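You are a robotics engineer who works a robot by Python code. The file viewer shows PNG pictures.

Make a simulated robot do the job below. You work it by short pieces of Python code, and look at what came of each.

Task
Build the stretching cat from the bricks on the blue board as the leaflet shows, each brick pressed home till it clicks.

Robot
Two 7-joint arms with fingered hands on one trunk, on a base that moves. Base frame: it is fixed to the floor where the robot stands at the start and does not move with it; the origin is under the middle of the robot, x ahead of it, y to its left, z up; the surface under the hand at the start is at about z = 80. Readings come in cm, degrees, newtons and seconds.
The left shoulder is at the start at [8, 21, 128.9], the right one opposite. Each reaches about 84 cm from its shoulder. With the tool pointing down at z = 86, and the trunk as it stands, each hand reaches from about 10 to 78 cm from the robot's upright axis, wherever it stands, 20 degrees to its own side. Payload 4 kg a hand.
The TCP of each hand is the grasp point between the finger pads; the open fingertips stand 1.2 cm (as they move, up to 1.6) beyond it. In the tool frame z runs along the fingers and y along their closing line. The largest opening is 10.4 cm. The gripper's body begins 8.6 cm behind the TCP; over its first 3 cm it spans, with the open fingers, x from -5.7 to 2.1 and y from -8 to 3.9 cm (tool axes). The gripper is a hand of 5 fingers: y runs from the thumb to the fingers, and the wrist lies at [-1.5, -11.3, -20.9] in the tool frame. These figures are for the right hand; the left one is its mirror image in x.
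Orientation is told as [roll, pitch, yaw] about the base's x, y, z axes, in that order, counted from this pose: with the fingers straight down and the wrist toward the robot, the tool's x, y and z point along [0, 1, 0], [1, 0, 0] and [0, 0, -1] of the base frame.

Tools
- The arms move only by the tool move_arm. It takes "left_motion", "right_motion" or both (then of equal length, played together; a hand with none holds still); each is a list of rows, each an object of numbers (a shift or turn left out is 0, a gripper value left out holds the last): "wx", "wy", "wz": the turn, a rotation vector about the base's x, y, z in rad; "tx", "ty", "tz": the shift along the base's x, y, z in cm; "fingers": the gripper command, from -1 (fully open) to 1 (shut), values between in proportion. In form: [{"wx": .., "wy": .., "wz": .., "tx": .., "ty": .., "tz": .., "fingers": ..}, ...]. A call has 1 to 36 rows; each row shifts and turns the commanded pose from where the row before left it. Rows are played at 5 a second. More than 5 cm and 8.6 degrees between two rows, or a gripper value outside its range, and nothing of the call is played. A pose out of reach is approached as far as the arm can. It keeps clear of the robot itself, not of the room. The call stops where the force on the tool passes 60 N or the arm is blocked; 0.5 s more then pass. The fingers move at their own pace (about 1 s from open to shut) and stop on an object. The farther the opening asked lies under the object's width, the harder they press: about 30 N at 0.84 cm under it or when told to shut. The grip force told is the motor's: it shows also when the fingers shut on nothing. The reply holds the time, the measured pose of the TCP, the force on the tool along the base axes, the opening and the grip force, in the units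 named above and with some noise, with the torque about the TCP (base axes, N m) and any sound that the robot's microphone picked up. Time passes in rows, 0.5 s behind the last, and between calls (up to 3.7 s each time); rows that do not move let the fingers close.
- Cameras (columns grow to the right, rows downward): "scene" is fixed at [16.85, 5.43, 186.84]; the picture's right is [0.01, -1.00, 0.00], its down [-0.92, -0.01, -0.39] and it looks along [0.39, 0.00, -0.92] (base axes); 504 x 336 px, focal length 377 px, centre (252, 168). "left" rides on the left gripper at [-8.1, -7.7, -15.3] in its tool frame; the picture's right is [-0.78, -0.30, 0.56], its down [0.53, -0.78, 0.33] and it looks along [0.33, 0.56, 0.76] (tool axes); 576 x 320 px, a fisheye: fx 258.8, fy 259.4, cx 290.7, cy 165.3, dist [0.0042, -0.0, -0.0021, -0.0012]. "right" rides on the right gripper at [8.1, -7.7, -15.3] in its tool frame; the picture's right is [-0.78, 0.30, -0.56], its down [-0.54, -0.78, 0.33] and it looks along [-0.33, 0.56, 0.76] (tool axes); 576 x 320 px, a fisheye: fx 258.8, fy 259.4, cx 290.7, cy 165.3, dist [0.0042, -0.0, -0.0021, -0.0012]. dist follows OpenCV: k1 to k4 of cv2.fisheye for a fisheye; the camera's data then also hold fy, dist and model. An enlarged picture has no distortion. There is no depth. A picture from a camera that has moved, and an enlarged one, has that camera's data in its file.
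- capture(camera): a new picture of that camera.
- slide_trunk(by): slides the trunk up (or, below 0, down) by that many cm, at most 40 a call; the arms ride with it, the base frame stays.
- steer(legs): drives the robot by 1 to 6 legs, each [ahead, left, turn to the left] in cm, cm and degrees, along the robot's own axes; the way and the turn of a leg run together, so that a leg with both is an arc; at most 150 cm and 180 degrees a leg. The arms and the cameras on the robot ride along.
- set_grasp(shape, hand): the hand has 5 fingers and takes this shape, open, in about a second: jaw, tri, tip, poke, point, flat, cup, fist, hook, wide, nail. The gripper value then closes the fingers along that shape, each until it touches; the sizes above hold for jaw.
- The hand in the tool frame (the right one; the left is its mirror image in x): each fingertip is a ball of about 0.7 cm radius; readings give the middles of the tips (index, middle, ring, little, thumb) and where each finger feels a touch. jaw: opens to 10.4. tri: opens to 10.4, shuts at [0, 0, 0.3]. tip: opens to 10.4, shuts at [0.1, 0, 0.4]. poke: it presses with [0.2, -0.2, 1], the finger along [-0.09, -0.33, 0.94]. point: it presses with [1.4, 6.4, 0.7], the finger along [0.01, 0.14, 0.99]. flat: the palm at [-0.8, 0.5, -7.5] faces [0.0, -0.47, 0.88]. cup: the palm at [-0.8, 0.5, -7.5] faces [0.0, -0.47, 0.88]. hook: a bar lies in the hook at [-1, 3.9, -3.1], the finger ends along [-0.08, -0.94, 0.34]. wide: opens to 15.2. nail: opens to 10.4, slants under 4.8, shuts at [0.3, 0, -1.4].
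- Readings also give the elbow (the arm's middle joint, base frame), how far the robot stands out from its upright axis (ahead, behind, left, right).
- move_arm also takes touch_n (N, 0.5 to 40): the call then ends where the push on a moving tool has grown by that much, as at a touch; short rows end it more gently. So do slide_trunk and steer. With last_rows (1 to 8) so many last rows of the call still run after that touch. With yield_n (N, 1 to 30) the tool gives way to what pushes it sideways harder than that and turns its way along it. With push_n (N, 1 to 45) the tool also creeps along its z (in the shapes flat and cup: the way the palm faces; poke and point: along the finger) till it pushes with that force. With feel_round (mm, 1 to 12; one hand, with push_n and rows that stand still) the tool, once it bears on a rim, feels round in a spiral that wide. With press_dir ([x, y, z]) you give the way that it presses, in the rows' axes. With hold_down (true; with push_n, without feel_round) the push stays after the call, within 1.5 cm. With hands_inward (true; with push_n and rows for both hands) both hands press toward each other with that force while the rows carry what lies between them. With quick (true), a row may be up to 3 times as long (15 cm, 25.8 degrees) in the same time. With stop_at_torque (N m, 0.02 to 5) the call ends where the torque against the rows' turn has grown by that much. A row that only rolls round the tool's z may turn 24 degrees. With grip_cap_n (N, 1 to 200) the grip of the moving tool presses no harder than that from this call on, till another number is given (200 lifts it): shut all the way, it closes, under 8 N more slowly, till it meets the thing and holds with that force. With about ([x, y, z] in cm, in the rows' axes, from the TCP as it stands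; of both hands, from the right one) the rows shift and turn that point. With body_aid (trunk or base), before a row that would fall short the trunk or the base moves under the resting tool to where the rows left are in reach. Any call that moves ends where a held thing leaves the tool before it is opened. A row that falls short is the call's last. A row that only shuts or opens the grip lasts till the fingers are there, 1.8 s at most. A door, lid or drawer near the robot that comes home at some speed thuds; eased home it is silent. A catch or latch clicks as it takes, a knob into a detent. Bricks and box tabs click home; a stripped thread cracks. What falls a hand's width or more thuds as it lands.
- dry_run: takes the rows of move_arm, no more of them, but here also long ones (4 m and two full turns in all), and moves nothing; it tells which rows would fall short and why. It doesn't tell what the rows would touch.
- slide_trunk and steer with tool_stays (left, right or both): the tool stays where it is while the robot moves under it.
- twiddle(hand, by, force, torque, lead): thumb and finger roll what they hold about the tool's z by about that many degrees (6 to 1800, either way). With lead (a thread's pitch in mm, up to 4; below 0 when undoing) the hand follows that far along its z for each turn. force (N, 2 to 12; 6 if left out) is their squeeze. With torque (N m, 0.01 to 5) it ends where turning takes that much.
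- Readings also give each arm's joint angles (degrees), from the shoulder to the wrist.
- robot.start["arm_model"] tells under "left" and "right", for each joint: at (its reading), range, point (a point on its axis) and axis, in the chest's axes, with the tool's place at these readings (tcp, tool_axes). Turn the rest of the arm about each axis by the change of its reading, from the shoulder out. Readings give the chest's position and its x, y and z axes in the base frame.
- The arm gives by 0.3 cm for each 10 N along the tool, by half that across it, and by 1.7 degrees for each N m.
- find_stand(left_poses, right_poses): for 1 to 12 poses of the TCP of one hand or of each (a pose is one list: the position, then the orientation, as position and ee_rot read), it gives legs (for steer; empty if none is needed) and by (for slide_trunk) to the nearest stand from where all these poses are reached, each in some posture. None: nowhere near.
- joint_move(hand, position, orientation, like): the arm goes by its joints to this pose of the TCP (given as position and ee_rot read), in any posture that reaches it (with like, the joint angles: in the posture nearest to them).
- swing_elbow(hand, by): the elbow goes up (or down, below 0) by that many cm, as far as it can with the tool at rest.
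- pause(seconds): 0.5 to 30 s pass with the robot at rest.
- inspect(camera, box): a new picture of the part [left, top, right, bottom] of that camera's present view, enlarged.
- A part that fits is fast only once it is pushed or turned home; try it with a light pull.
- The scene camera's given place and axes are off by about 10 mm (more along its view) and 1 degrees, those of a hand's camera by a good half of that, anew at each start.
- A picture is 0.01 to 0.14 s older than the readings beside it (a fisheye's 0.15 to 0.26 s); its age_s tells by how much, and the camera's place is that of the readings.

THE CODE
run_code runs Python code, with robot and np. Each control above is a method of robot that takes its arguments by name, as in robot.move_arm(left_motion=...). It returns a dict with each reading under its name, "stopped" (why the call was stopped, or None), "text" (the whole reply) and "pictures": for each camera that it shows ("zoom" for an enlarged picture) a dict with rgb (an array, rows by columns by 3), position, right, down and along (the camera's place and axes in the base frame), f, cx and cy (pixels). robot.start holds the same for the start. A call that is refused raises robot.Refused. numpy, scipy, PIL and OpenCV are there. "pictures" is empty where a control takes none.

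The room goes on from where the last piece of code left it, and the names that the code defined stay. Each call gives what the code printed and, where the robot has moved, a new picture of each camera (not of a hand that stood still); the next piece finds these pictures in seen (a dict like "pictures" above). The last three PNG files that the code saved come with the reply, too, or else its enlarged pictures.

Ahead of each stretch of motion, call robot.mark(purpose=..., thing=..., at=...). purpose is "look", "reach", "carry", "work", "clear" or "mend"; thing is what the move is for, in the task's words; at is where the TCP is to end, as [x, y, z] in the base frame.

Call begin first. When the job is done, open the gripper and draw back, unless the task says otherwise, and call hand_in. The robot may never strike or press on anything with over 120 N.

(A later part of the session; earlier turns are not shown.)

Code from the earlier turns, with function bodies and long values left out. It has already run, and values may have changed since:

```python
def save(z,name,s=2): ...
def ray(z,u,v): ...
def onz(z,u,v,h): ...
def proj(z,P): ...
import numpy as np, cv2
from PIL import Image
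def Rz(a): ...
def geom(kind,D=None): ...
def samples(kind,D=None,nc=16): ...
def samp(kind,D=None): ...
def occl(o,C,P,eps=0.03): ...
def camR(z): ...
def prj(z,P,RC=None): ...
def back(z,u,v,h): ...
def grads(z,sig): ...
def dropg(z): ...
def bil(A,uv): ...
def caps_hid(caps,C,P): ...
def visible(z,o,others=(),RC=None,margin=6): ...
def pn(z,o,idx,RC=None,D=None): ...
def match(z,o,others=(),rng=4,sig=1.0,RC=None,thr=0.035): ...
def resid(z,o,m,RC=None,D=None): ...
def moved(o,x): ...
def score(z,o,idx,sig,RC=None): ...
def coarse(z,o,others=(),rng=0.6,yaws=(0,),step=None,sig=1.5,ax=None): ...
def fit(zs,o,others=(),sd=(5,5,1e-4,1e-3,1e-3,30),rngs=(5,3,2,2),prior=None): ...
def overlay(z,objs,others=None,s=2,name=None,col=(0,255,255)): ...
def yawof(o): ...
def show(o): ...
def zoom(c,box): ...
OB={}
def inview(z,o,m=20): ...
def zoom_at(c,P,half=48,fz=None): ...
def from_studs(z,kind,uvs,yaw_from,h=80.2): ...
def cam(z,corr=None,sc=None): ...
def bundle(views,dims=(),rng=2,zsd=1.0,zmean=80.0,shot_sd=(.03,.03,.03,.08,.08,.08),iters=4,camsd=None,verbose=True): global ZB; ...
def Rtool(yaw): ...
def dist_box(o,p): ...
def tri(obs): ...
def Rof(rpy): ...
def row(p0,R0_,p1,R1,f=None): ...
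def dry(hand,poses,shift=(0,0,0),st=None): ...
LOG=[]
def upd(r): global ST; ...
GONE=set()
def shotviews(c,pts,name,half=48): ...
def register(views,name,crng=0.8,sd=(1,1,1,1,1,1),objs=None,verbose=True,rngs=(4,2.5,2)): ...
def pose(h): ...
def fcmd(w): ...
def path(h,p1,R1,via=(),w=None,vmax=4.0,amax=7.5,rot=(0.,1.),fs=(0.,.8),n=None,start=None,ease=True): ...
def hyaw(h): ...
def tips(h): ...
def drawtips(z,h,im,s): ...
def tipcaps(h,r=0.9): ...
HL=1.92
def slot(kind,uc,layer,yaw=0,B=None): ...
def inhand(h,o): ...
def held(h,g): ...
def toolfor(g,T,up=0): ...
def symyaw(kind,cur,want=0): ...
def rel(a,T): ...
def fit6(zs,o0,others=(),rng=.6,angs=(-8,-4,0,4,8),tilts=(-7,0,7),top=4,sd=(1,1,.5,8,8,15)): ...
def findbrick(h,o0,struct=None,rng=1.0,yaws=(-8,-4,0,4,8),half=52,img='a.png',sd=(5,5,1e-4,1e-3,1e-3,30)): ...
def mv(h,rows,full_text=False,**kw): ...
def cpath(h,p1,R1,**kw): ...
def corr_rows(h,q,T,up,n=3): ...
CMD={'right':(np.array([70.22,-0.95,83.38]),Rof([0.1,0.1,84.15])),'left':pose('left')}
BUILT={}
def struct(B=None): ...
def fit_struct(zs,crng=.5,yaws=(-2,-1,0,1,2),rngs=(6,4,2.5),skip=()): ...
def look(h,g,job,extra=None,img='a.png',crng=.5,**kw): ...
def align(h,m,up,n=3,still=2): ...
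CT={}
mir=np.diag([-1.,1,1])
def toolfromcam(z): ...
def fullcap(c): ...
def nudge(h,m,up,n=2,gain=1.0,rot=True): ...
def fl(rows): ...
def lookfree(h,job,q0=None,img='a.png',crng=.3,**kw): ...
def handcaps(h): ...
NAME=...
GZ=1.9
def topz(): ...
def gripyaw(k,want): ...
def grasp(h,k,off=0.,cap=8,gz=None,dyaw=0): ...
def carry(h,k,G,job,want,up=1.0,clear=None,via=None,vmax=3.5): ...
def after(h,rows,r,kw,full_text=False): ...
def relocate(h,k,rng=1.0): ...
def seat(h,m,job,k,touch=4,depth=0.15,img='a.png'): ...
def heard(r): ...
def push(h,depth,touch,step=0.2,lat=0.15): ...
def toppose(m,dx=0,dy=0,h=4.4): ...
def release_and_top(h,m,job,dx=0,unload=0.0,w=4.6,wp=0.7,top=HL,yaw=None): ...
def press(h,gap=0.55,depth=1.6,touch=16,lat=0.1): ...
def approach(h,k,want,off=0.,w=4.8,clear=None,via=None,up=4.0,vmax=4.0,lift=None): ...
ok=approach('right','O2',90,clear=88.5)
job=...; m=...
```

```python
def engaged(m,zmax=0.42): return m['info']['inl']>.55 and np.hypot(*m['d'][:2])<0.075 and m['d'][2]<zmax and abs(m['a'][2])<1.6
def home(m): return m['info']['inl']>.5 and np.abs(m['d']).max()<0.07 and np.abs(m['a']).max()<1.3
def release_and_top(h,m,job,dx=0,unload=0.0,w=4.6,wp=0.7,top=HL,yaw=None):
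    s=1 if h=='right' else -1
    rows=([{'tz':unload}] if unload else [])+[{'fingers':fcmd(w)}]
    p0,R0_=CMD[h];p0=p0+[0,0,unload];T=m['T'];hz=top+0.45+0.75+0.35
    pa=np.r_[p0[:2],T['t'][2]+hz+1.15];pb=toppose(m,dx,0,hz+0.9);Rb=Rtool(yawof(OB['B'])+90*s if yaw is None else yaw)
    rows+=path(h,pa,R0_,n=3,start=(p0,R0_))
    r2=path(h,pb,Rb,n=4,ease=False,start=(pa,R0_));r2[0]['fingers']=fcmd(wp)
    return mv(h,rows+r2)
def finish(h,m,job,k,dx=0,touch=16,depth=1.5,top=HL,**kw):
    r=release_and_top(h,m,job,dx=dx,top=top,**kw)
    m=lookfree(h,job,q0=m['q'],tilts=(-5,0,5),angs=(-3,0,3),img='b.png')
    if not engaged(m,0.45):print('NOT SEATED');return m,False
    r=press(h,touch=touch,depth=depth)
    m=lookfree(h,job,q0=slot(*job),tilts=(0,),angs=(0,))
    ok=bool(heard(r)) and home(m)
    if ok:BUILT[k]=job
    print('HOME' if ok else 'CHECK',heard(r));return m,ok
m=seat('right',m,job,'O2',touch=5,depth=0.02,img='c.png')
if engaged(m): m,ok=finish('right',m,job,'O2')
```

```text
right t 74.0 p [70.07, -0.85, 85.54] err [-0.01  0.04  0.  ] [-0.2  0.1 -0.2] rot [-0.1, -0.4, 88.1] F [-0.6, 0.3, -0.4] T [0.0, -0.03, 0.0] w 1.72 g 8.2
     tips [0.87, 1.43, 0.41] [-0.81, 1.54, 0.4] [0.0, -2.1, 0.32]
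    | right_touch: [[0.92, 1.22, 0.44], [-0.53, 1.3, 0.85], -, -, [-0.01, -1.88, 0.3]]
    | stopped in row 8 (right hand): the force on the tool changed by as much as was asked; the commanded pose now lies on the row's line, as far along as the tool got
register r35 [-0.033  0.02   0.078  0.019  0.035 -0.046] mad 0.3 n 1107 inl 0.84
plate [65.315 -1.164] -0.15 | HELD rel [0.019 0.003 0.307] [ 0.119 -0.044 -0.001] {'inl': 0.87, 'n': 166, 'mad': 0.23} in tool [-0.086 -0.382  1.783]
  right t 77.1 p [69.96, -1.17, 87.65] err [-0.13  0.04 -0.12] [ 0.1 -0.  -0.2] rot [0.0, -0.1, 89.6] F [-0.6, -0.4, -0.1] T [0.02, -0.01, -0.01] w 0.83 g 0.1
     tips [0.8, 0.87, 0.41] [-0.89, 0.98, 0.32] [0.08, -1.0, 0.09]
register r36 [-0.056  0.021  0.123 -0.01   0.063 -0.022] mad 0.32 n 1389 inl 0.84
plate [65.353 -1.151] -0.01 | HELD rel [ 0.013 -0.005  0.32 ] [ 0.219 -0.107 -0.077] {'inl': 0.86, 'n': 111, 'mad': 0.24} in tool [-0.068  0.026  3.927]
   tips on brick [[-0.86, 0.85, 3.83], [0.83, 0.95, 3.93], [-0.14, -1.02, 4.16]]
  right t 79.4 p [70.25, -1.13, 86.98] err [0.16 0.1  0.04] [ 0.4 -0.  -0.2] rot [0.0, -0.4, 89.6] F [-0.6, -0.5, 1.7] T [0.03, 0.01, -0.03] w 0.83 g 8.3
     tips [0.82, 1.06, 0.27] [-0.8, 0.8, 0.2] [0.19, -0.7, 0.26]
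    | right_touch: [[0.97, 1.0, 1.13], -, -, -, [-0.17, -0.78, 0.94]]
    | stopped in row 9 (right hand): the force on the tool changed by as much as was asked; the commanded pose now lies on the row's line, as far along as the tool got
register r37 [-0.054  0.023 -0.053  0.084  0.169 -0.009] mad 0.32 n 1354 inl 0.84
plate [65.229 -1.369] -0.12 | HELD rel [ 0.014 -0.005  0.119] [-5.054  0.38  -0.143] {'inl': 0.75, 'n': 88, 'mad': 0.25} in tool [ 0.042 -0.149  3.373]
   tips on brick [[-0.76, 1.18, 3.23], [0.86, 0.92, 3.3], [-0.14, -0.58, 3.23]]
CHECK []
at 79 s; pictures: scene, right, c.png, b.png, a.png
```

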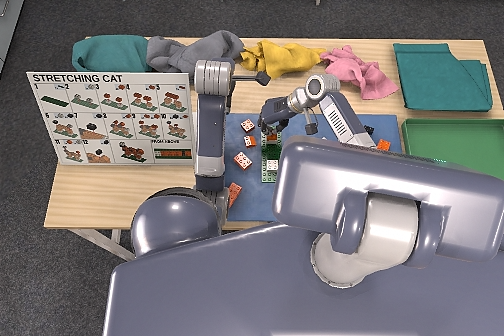

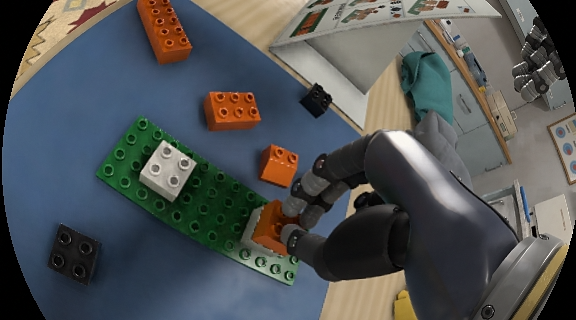

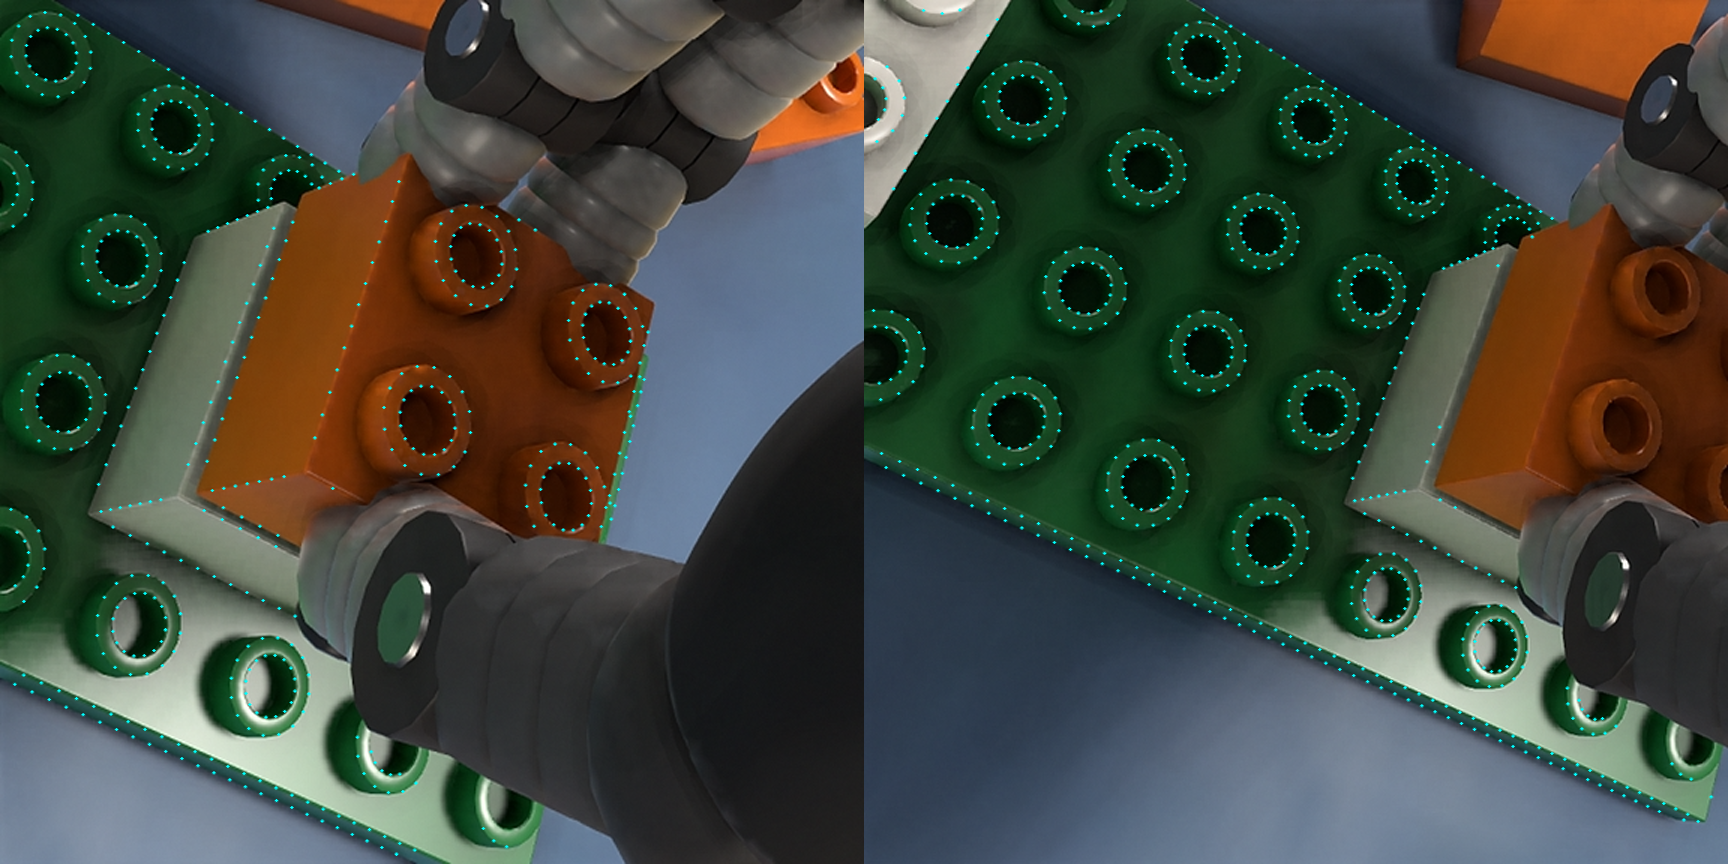

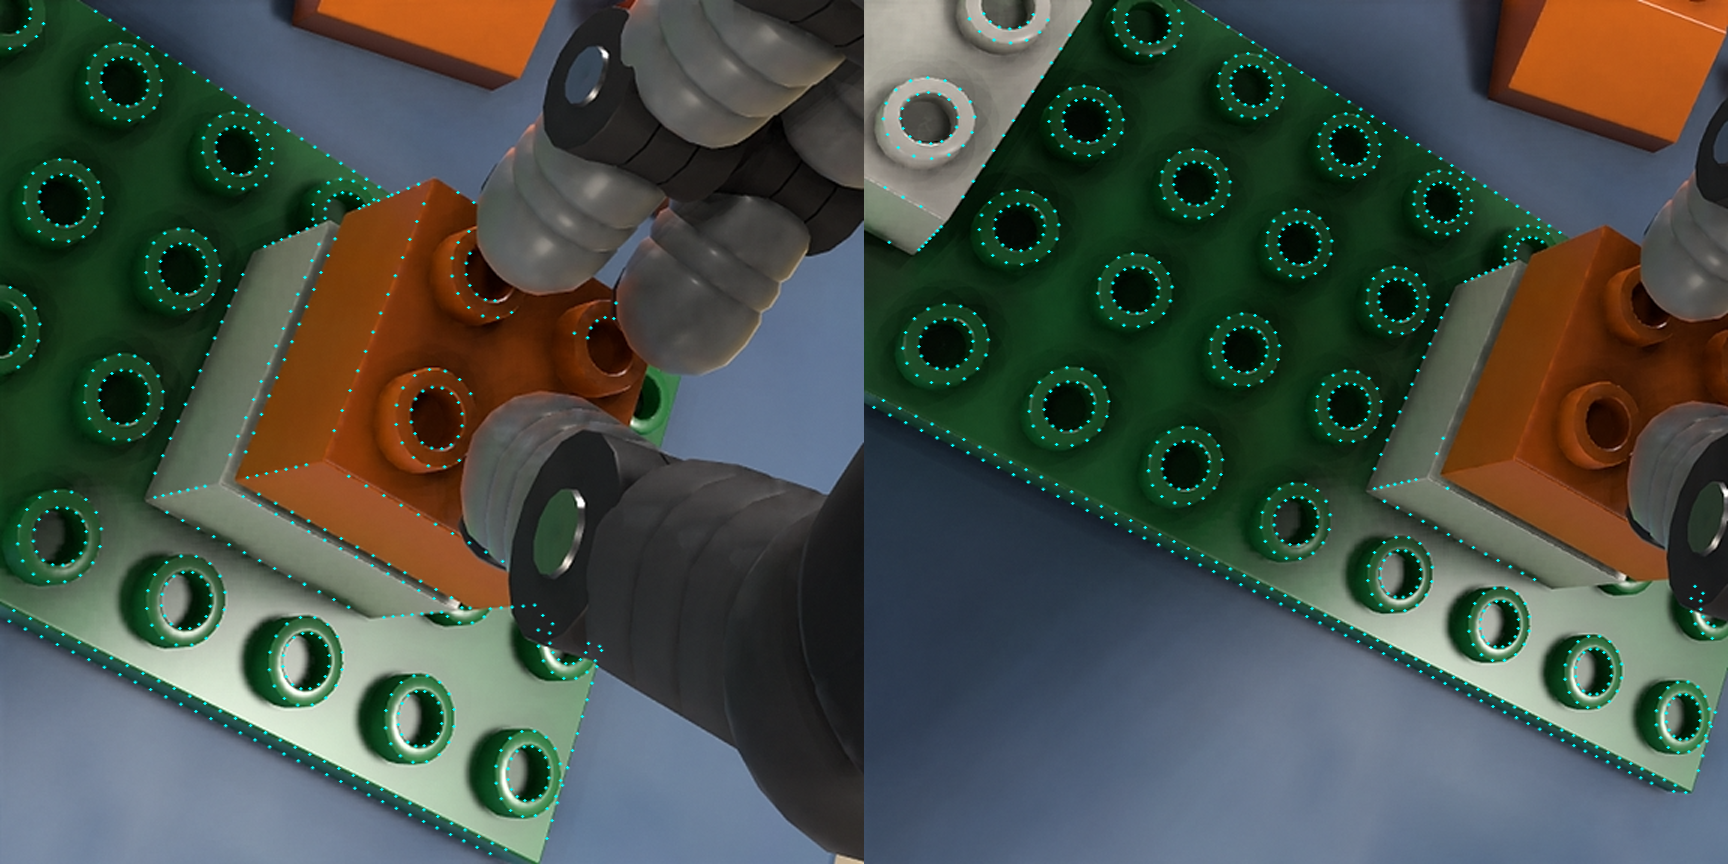

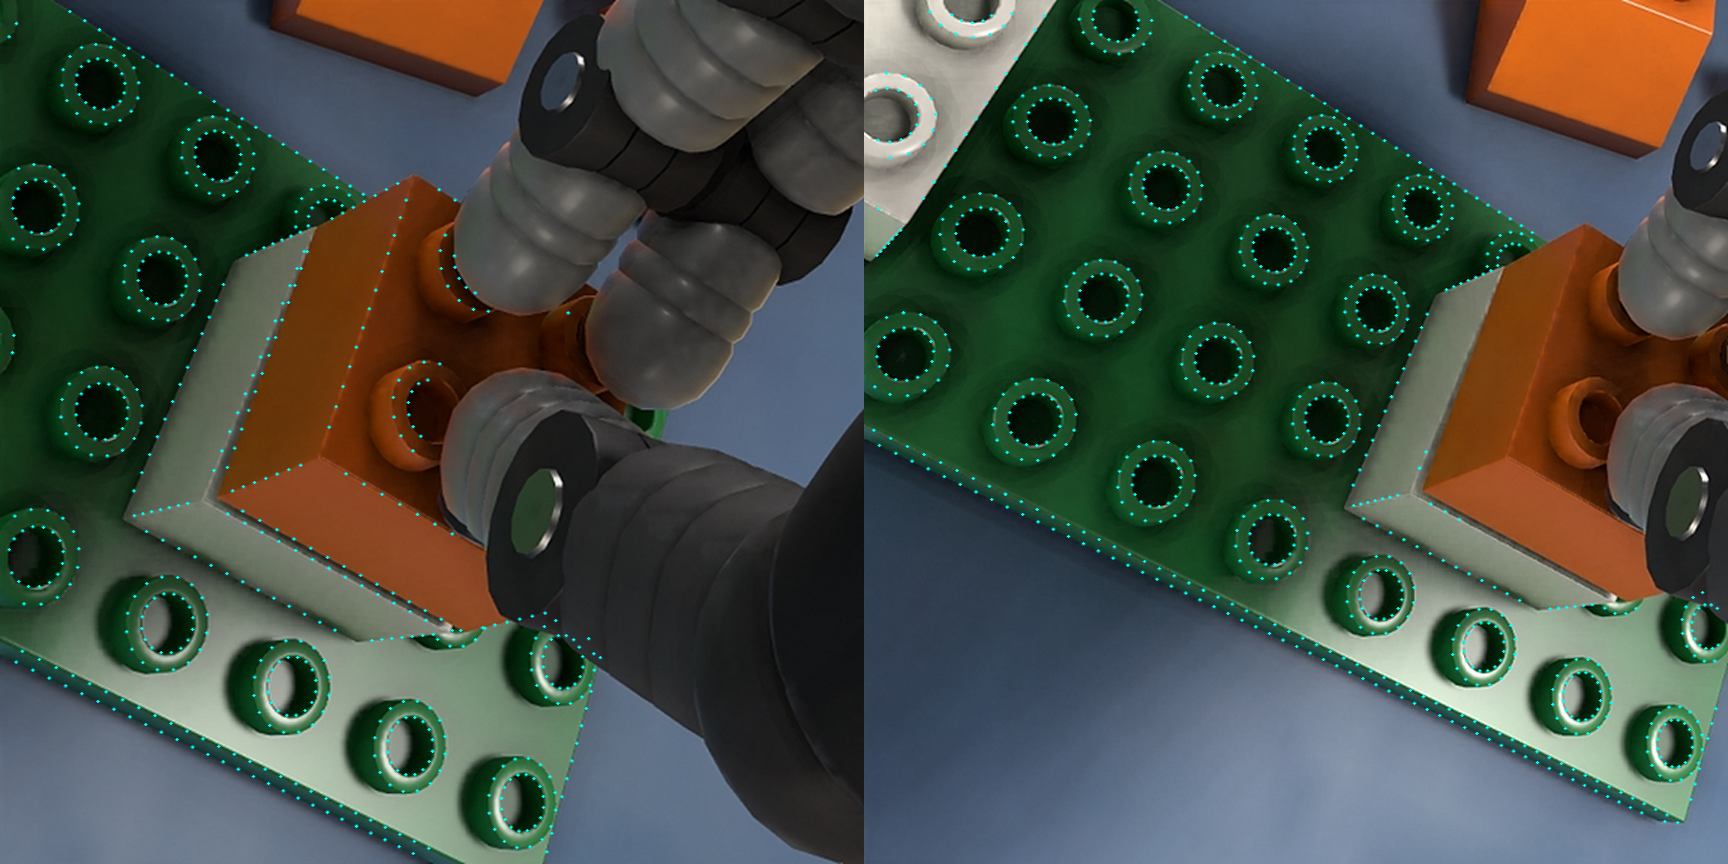

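```python
def tipmid(w): return np.array([0,w/2+0.72,0.4])
def presspose(h,T,dx,dy,hz,w,yaw=None):
    s=1 if h=='right' else -1;B=OB['B'];R=Rtool(yawof(B)+90*s if yaw is None else yaw)
    return T['t']+B['R']@np.array([dx,dy,hz])-R@tipmid(w),R
robot.mark(purpose='work',thing=NAME['O'],at=presspose('right',m['T'],0,0,3.0,2.4)[0].tolist())
p1,R1=presspose('right',m['T'],0,-0.05,3.85,2.4)
rows=[{'tz':0.5},{'tz':0.4,'fingers':fcmd(2.4)}]+path('right',p1,R1,n=3,ease=False,start=(CMD['right'][0]+[0,0,.9],CMD['right'][1]))+[{}]
r=mv('right',rows)
m=lookfree('right',job,q0=m['q'],tilts=(0,),angs=(0,),img='b.png')
r=press('right',touch=16,depth=1.4)
m=lookfree('right',job,q0=slot(*job),tilts=(0,),angs=(0,));print(home(m))
```

```text
right t 80.8 p [70.11, -3.34, 87.61] err [ 0.07 -0.01  0.08] [-0.2 -0.1 -0.4] rot [-0.1, 0.2, 89.5] F [-0.3, 0.8, 0.3] T [-0.02, 0.01, -0.02] w 2.47 g 0.1
     tips [0.85, 1.88, 0.47] [-0.95, 1.87, 0.43] [-0.04, -2.02, 0.28]
register r38 [-0.011  0.023  0.031  0.039  0.013  0.03 ] mad 0.27 n 1258 inl 0.92
plate [65.378 -1.3  ] 0.76 | HELD rel [ 0.027 -0.017  0.112] [-5.923  0.094 -0.188] {'inl': 0.75, 'n': 125, 'mad': 0.35} in tool [-0.142  2.134  4.042]
   tips on brick [[-0.97, -0.25, 3.68], [0.83, -0.29, 3.73], [-0.15, -4.16, 3.88]]
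  right t 83.0 p [70.16, -3.22, 86.96] err [0.12 0.12 0.08] [ 0.5 -0.3 -0.2] rot [-0.3, -0.5, 89.7] F [0.4, -0.7, 3.0] T [0.04, -0.02, 0.0] w 2.37 g 0.0
     tips [0.92, 1.96, 0.56] [-0.95, 1.87, 0.43] [-0.04, -2.02, 0.28]
    | right_touch: [-, [-1.19, 1.69, 1.15], -, -, -]
    | heard: click
    | stopped in row 8 (right hand): the force on the tool changed by as much as was asked; the commanded pose now lies on the row's line, as far along as the tool got
register r39 [-0.028  0.06   0.04   0.127  0.054  0.064] mad 0.27 n 1228 inl 0.91
plate [65.313 -1.12 ] 0.67 | HELD rel [ 0.032  0.021 -0.048] [-0.594  0.872  0.111] {'inl': 0.72, 'n': 95, 'mad': 0.28} in tool [-0.049  2.326  3.604]
   tips on brick [[-0.96, -0.35, 2.99], [0.91, -0.47, 3.13], [-0.07, -4.35, 3.24]]
True
at 83 s; pictures: scene, right, b.png, a.png
```

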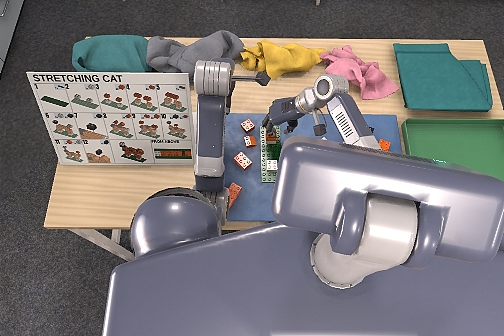

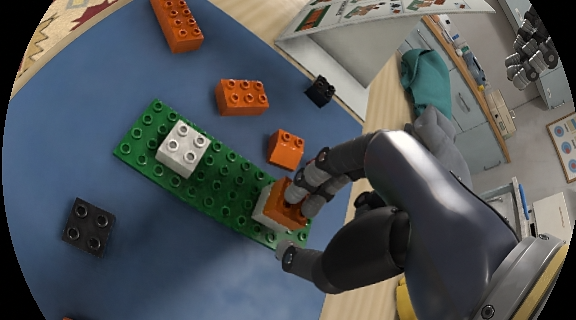

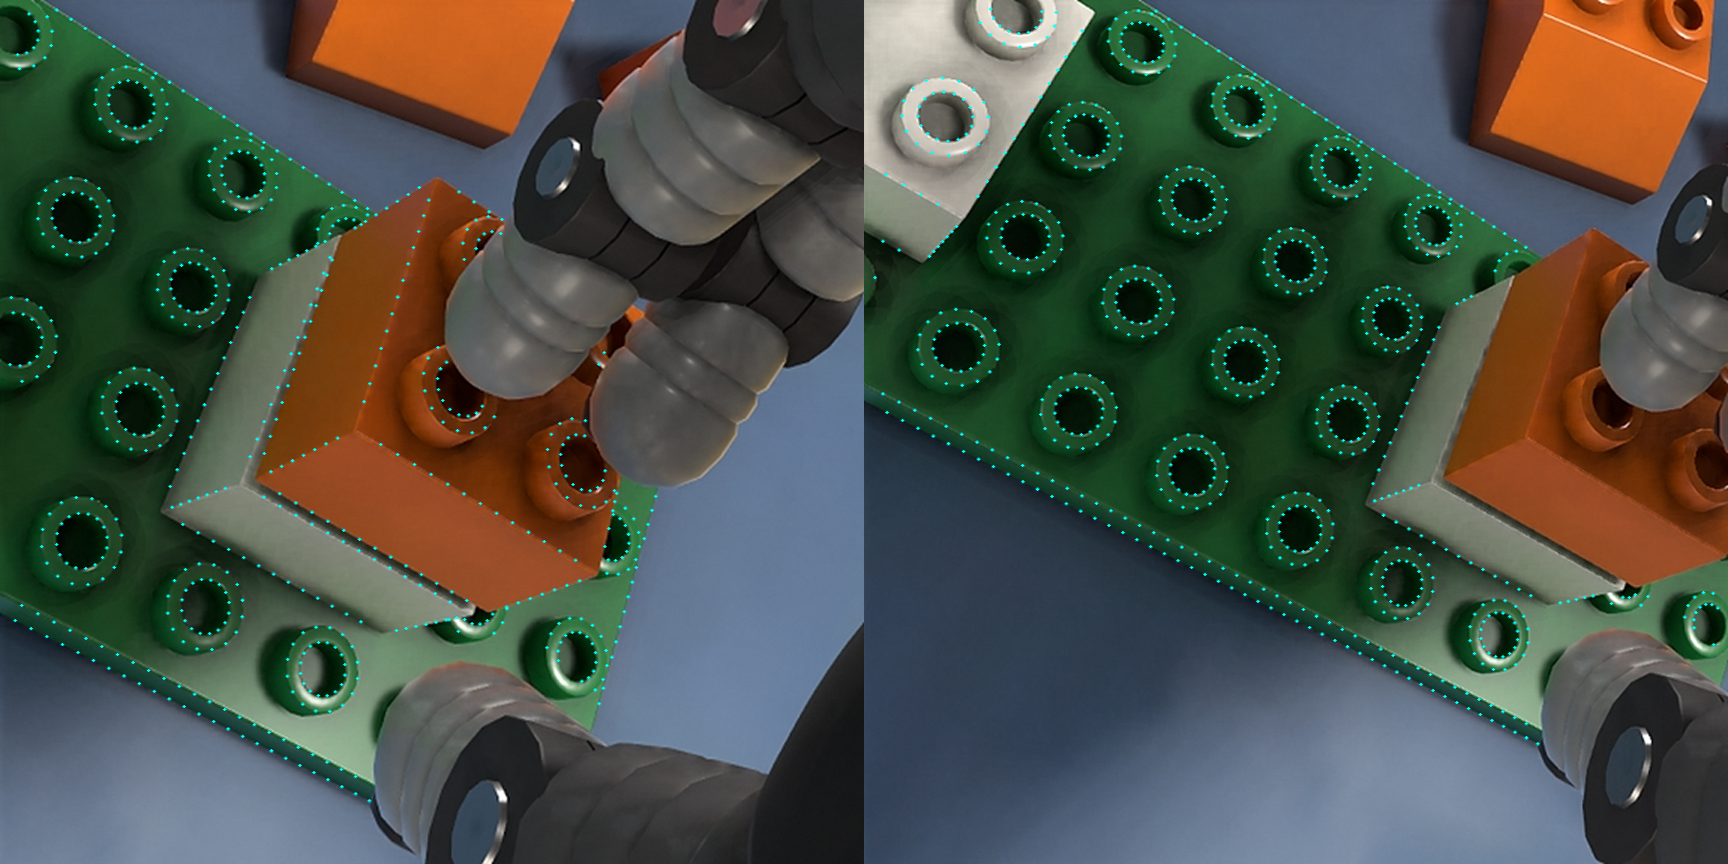

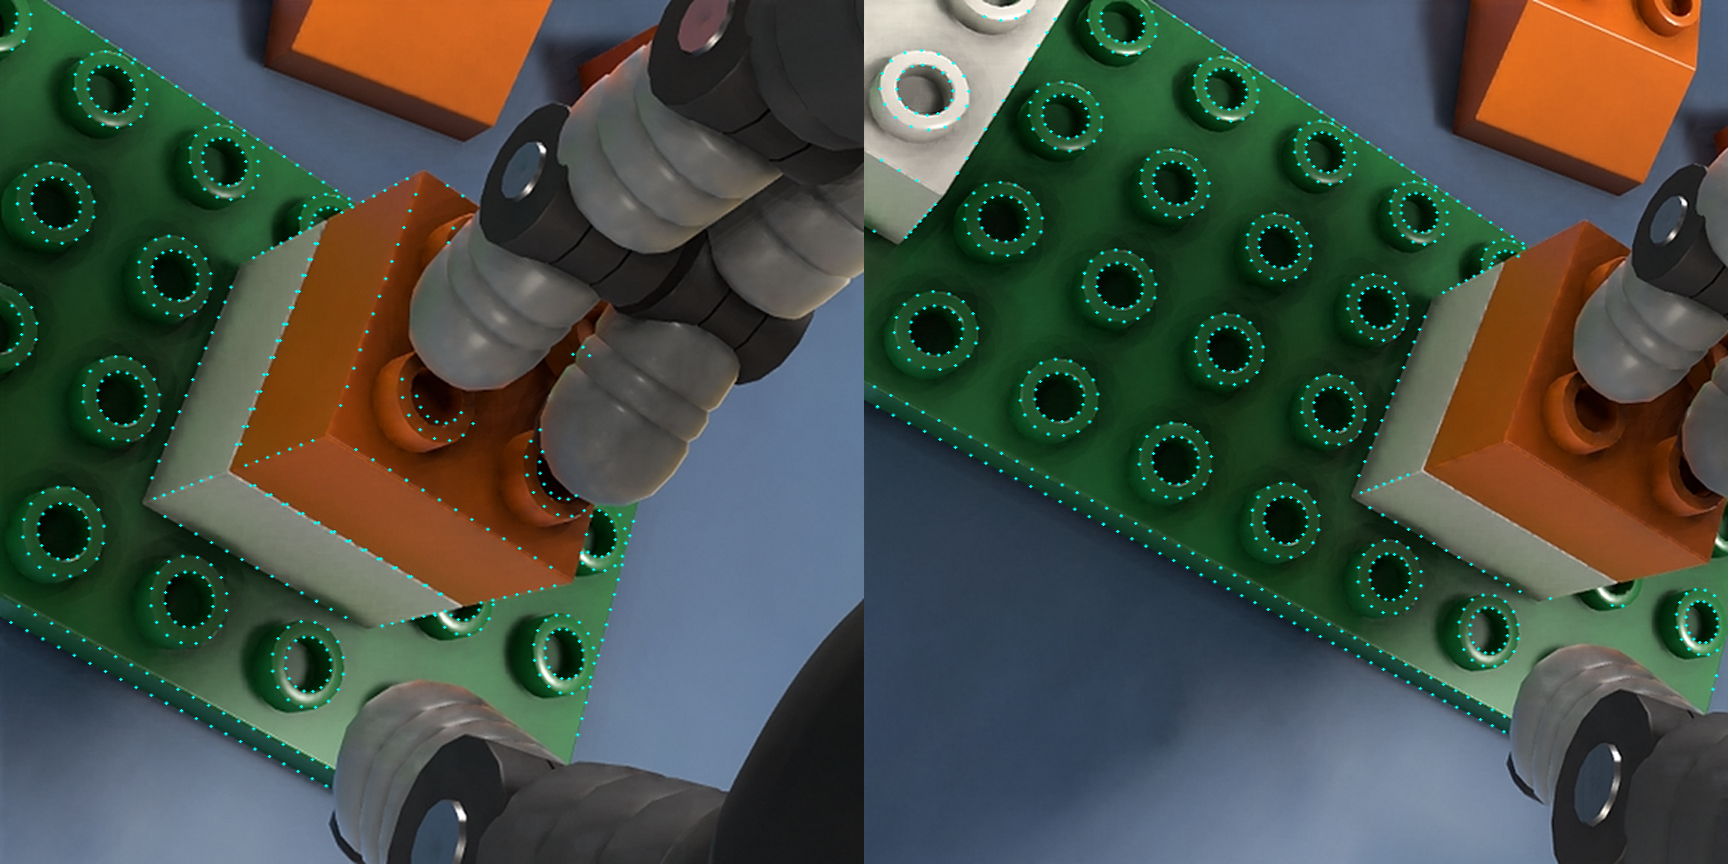

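```python
BUILT['O2']=('22',2.5,1,0)
WO=4.7
def approach_rows(h,k,want,off=0.,w=WO,clear=None,via=None,up=4.0,vmax=4.0,n=None,rot=(.2,.95)):
    o=OB[k];y=gripyaw(k,want);g=o['t']+o['R'][:,0]*off+[0,0,GZ];p1=g+[0,0,up];p0=CMD[h][0];pm=pose(h)[0]
    zc=clear or max(pm[2]+2.0,p1[2]+1.0)
    if via is None:
        d=p1-p0;d[2]=0;L=np.linalg.norm(d);e=d/L
        via=[np.r_[p0[:2],zc]]+([np.r_[(p1-e*min(2.5,L/3))[:2],max(p1[2]+1.5,zc-3)]] if L>6 else [])
    return cpath(h,p1,Rtool(y),via=via,w=w,fs=(.3,.8),rot=rot,vmax=vmax,n=n)+[{}],g
def approach(h,k,want,**kw):
    rows,g=approach_rows(h,k,want,**kw);robot.mark(purpose='reach',thing=NAME[k[0]],at=g.tolist());mv(h,rows);return relocate(h,k)
def mv2(rl,rr,**kw):
    n=max(len(rl),len(rr));rl=[{}]*(n-len(rl))+rl;rr=rr+[{}]*(n-len(rr))
    r=upd(robot.move_arm(left_motion=rl,right_motion=rr,**kw));after('left',rl,r,kw);after('right',rr,r,kw);return r
CMD['left']=(np.array([72.57,11.49,104.4]),Rof([0,0.1,0.1]))
rr,g1=approach_rows('right','T2',0,clear=89.5)
rl,g2=approach_rows('left','O1',-55,via=[np.r_[OB['O1']['t'][:2],92]],rot=(0,.8),n=13)
robot.mark(purpose='reach',thing=NAME['O'],at=g2.tolist())
upd(robot.set_grasp(shape='tri',hand='left'))
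print(len(rl),len(rr))
r=mv2(rl,rr)
okr=relocate('right','T2')
VL=shotviews('left',(OB['O1']['t'],[64,7,81],[69,4,81]),'lA',half=55)
for z,_ in VL:z['caps']=handcaps('left')
VL=[(z,[k for k in ks if k!='B']) for z,ks in VL]
register(VL,'lA',crng=1.0)
Image.fromarray(np.hstack([overlay(z,[OB[k] for k in ks],s=1) for z,ks in VL])).save('b.png')
```

```text
14 23
  left t 89.5 p [74.69, 6.29, 86.44] err [ 0.11 -0.06 -0.22] [-0.1  0.1  0. ] rot [-0.1, 0.0, -53.5] F [-0.6, 0.3, -0.3] T [-0.02, -0.04, 0.01] w 4.71 g 0.1
     tips [-0.71, 3.18, 0.37] [0.94, 2.99, 0.22] [0.04, -3.09, 0.25]
  right t 89.5 p [59.92, -32.12, 86.42] err [ 0.03 -0.03 -0.24] [0.2 0.  0. ] rot [0.2, 0.0, 1.3] F [-0.5, -0.2, -0.3] T [0.01, 0.0, 0.01] w 4.64 g 0.0
     tips [0.95, 3.12, 0.34] [-0.88, 3.18, 0.41] [0.06, -3.06, 0.24]
found 23 t=[ 59.922 -32.185  80.763] rpy=[-0.    0.   91.24] 0.69 {'inl': 0.89, 'n': 291, 'mad': 0.45}
moved by [ 0.03 -0.09  0.  ] -0.0
register lA [ 0.035  0.018  0.207 -0.041 -0.148  0.153] mad 0.33 n 706 inl 0.91
at 89 s; pictures: scene, right, left, a.png, b.png
```

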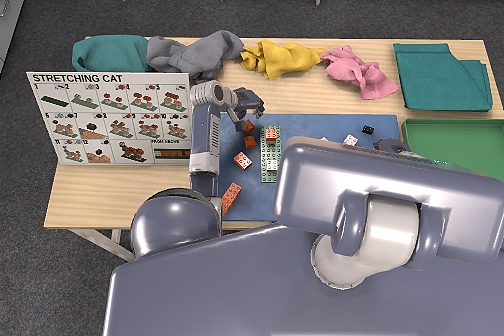

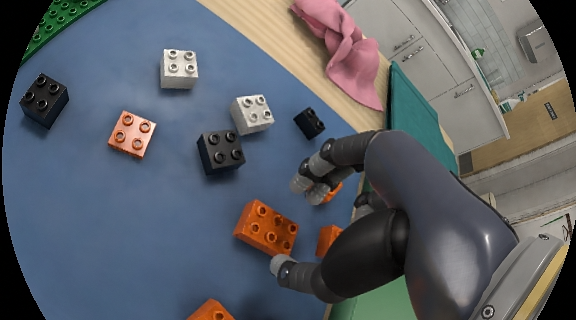

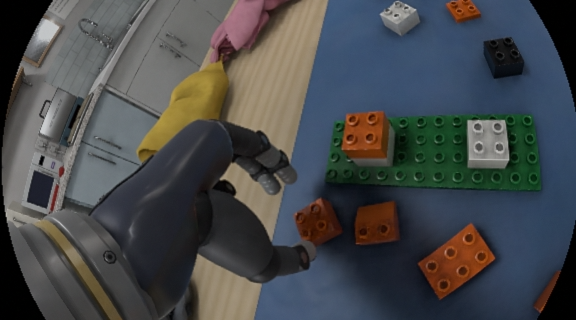

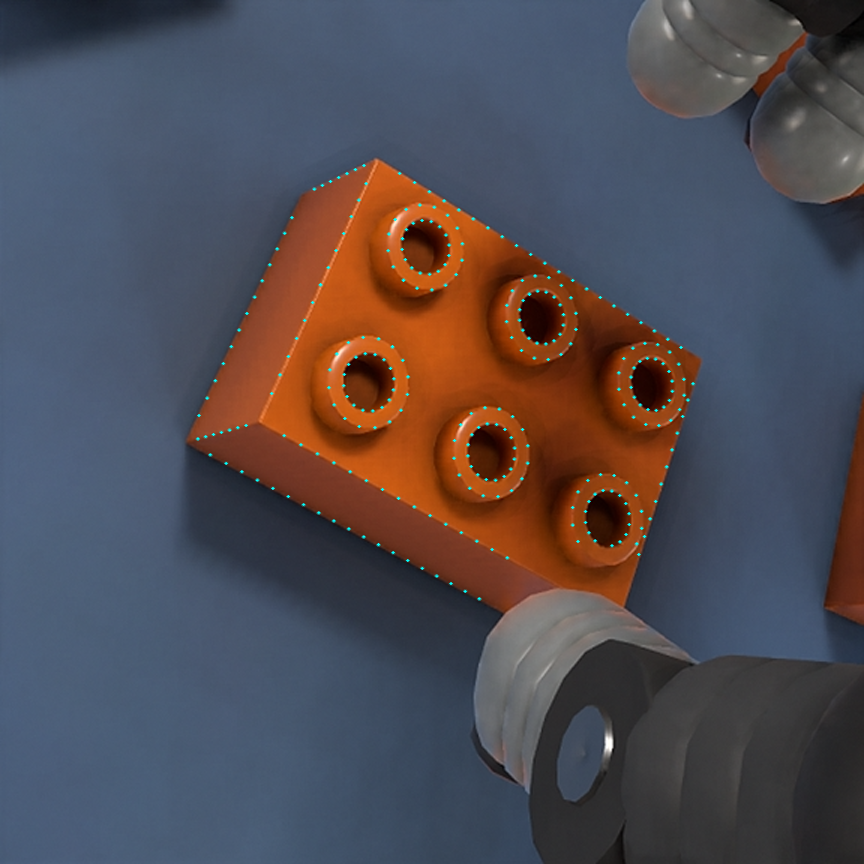

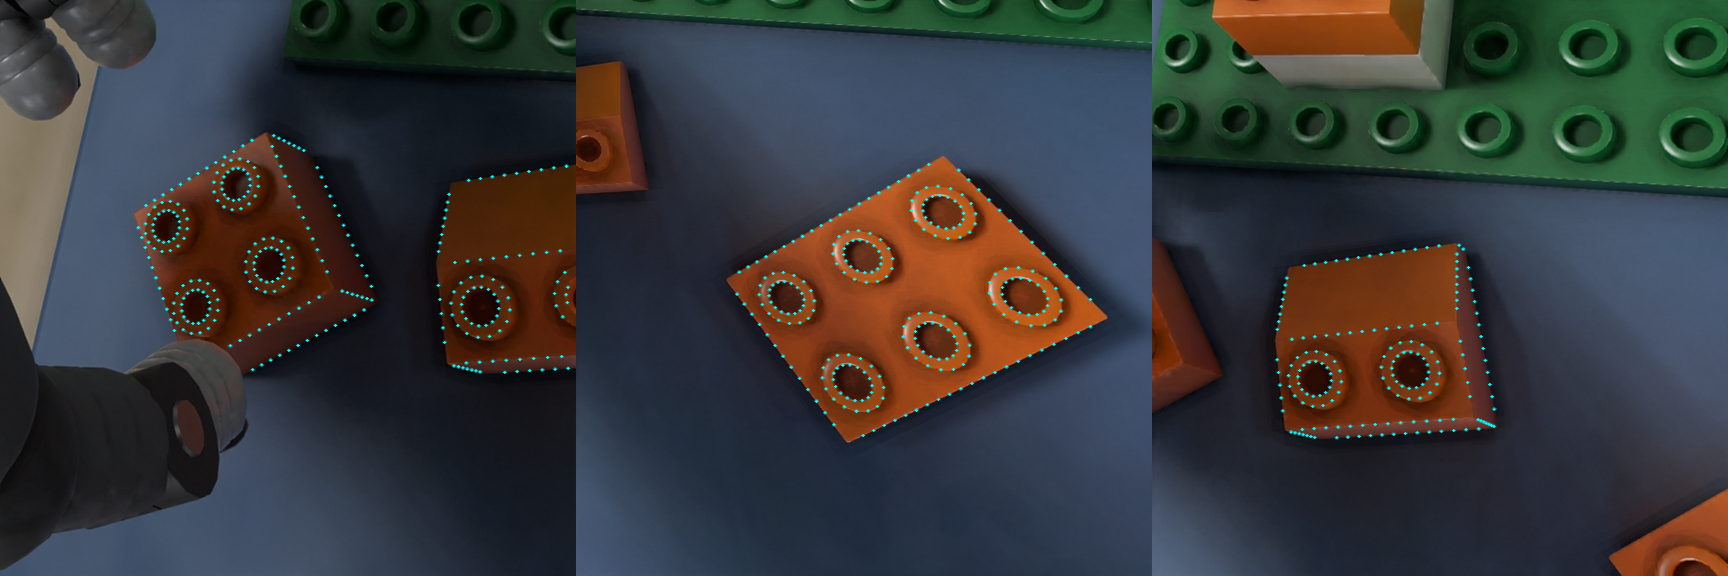

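```python
CT['left']=(mir@CT['right'][0],CT['left'][1])
def adapt(h,g=0.6):
    e=np.array(LOG[-1][h+'_position'])-CMD[h][0];CMD[h]=(CMD[h][0]+g*e,CMD[h][1])
adapt('left');adapt('right')
def grasp(h,k,off=0.,cap=8,gz=None,dyaw=0,w=None):
    o=OB[k];y=gripyaw(k,hyaw(h));g=o['t']+o['R'][:,0]*off+[0,0,gz or GZ]
    robot.mark(purpose='reach',thing=NAME[k[0]],at=g.tolist())
    r=mv(h,cpath(h,g,Rtool(y+dyaw),via=[g+[0,0,2.5]],n=5,rot=(0,.5))+[{},{'fingers':1.0}],grip_cap_n=cap)
    GONE.add(k)
    return dict(kind=o['kind'],t=(o['t']-g)@Rtool(y+dyaw)+[0,-.38,-.08],R=Rtool(y+dyaw).T@o['R'])
G=grasp('left','O1')
job=('22',8.5,1,0)
p0=CMD['left'][0]
m=carry('left','O1',G,job,-90,up=0.9,via=[p0+[0,0,5.5],np.array([64,1.5,88.6]),np.r_[slot(*job)['t'][:2],88.2]])
```

```text
left t 92.7 p [74.22, 6.46, 82.77] err [-0.36  0.11  0.11] [-0.   0.2  0. ] rot [-0.2, 0.1, -53.5] F [-0.7, 0.9, 1.0] T [0.01, 0.0, 0.01] w 2.0 g 8.1
     tips [-0.81, 1.71, 0.42] [0.92, 1.35, 0.56] [-0.01, -2.28, 0.21]
    | left_mean force: [0.09, -0.19, 0.96]
    | left_touch: [[-0.9, 1.2, 0.44], [0.6, 1.0, 0.99], -, -, [-0.04, -2.1, 0.32]]
  left t 95.9 p [60.62, -1.51, 86.16] err [0.1  0.05 0.12] [-0.1  0.1  0.1] rot [-0.1, -0.1, -89.2] F [0.1, 0.0, -0.4] T [0.02, -0.02, 0.04] w 1.95 g 7.7
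     tips [-0.93, 1.71, 0.41] [0.92, 1.35, 0.56] [0.05, -2.18, 0.29]
    | left_mean force: [0.24, 0.02, -0.04]
    | left_touch: [[-0.85, 1.26, 0.42], [0.64, 1.07, 0.95], -, -, [-0.01, -2.03, 0.35]]
register l40 [ 0.009  0.009 -0.022  0.035 -0.03   0.013] mad 0.32 n 908 inl 0.84
plate [65.472 -1.034] 0.76 | HELD rel [-0.115  0.166  0.942] [1.42  0.016 5.731] {'inl': 0.85, 'n': 161, 'mad': 0.28} in tool [ 0.089 -0.479  1.884]
at 96 s; pictures: scene, left, a.png
```

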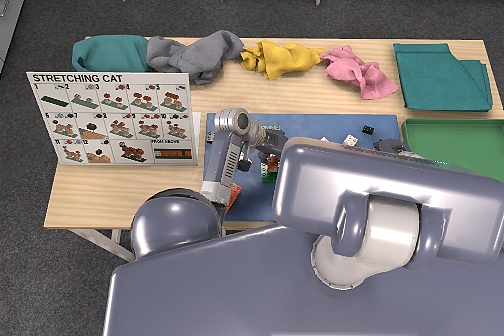

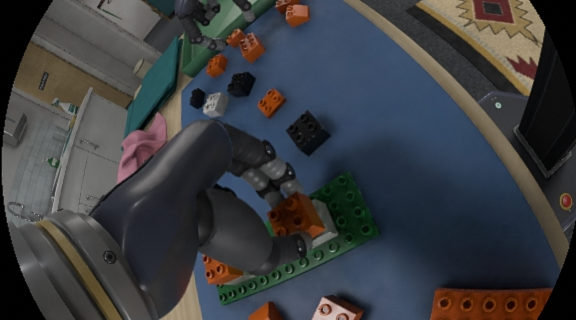

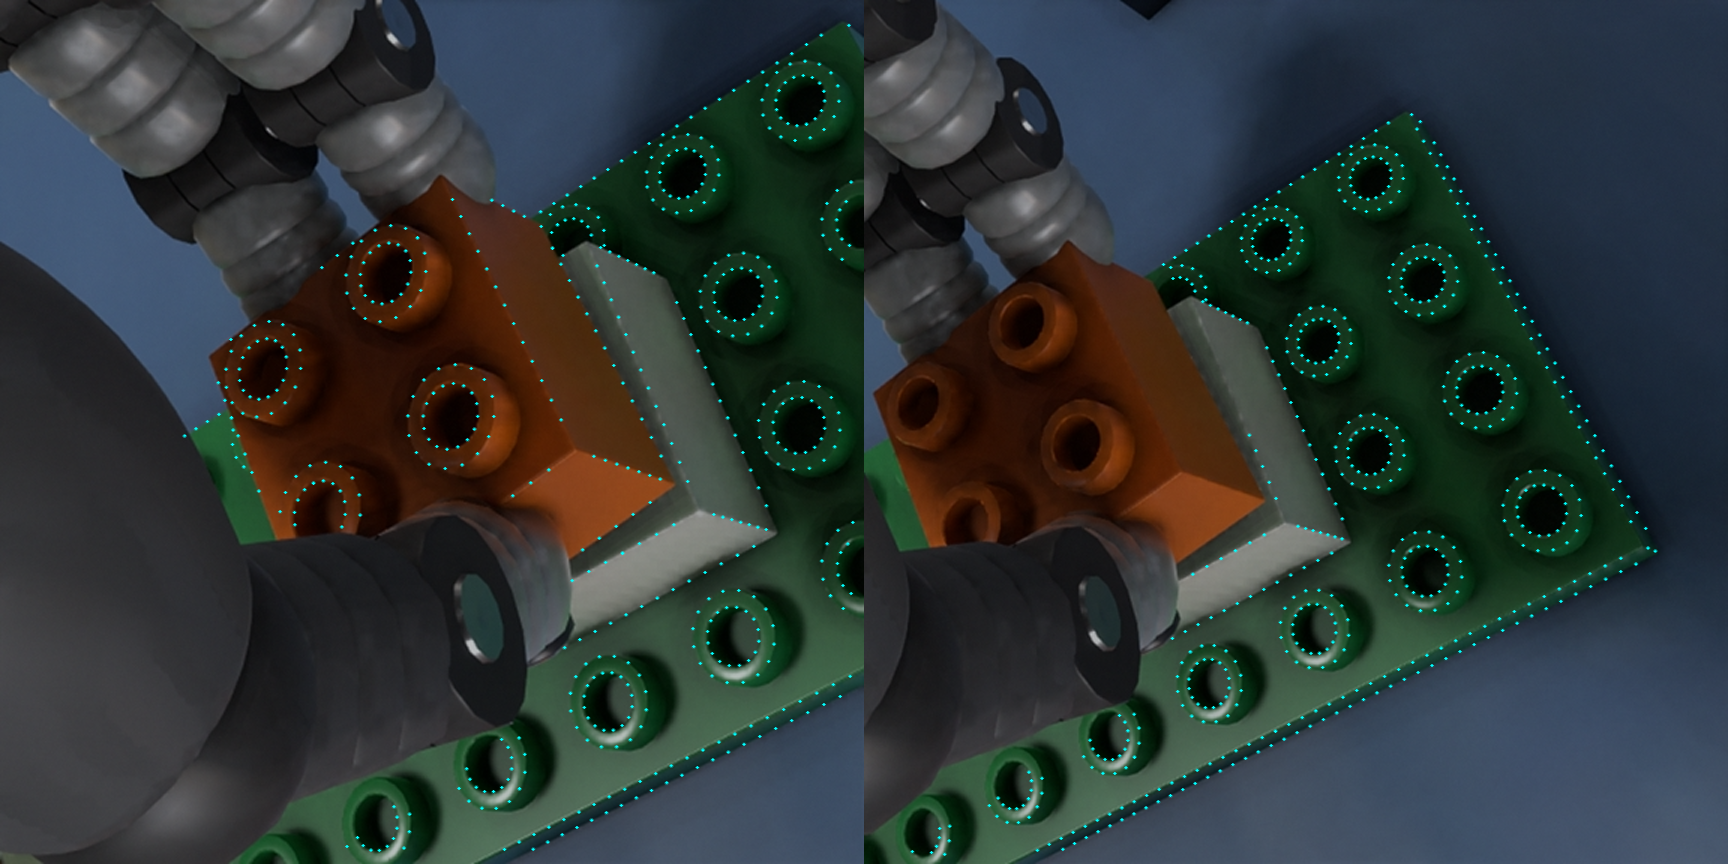

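```python
TM={'right':np.array([0.02,3.08,0.4]),'left':np.array([0.1,3.08,0.32])}
def presspose(h,T,dx,dy,hz,tm=None,yaw=None):
    s=1 if h=='right' else -1;B=OB['B'];R=Rtool(yawof(B)+90*s if yaw is None else yaw)
    return T['t']+B['R']@np.array([dx,dy,hz])-R@(TM[h] if tm is None else tm),R
def release_and_top(h,m,job,dx=0,top=HL,tm=None,yaw=None,rise=0.):
    p0,R0_=CMD[h];T=m['T'];hz=top+0.45+0.72+max(m['d'][2],0)+0.6
    pb,Rb=presspose(h,T,dx,0,hz,tm,yaw);za=pb[2]+0.7+rise
    rows=[{'fingers':fcmd(WO)}]+path(h,pb,Rb,via=[np.r_[p0[:2],za],np.r_[pb[:2],za]],n=6,rot=(.35,.9),start=(p0,R0_))+[{}]
    return mv(h,rows)
def tiperr(h,m,dx,which=(0,1)):
    B=OB['B'];e=(tips(h)[list(which)].mean(0)-m['T']['t'])@B['R']-[dx,0,0];return e
def press(h,m,dx=0,top=HL,touch=16,depth=1.5,lat=0.1,which=(0,1)):
    s=1 if h=='right' else -1;e=tiperr(h,m,dx,which);gap=max(e[2]-(top+0.45+0.68+m['d'][2]),0.1);c=-OB['B']['R']@np.r_[e[:2],0]*0.8
    print('press: tips off by',e[:2].round(2),'gap',round(gap,2));n=int(np.ceil(depth/0.22))
    return mv(h,fl([{'tx':c[0],'ty':c[1],'tz':-gap*.4},{'tz':-gap*.6}]+[{'tz':-depth/n,'ty':-s*lat*depth/n}]*n),touch_n=touch)
def finish(h,m,job,k,dx=0,touch=16,depth=1.5,top=HL,tm=None,which=(0,1),**kw):
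    r=release_and_top(h,m,job,dx=dx,top=top,tm=tm,**kw)
    m=lookfree(h,job,q0=m['q'],tilts=(-5,0,5),angs=(-3,0,3),img='b.png')
    if not engaged(m,0.45):print('NOT SEATED');return m,False
    r=press(h,m,dx=dx,top=top,touch=touch,depth=depth,which=which)
    m=lookfree(h,job,q0=slot(*job),tilts=(0,),angs=(0,))
    ok=bool(heard(r)) and home(m)
    if ok:BUILT[k]=job
    print('HOME' if ok else 'CHECK',heard(r));return m,ok
m=seat('left',m,job,'O1',touch=5,depth=0.02,img='c.png')
if engaged(m): m,ok=finish('left',m,job,'O1')
```

```text
left t 98.0 p [60.37, -1.63, 85.59] err [-0.22  0.03  0.04] [0.1 0.1 0.3] rot [0.0, -1.3, -94.8] F [0.2, 1.2, 1.4] T [0.07, 0.03, 0.01] w 2.0 g 7.8
     tips [-0.98, 1.58, 0.37] [0.88, 1.28, 0.35] [0.01, -2.35, 0.28]
    | left_touch: [[-0.89, 1.21, 0.35], [0.55, 1.05, 1.04], -, -, [-0.03, -2.12, 0.31]]
    | stopped in row 8 (left hand): the force on the tool changed by as much as was asked; the commanded pose now lies on the row's line, as far along as the tool got
register l41 [ 0.007 -0.     0.028 -0.02  -0.007 -0.01 ] mad 0.28 n 911 inl 0.82
plate [65.401 -1.05 ] 0.8 | HELD rel [-0.014 -0.135  0.412] [ 0.522 -0.014  0.068] {'inl': 0.8, 'n': 154, 'mad': 0.27} in tool [ 0.077 -0.527  1.821]
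at 98 s; pictures: scene, left, c.png
```

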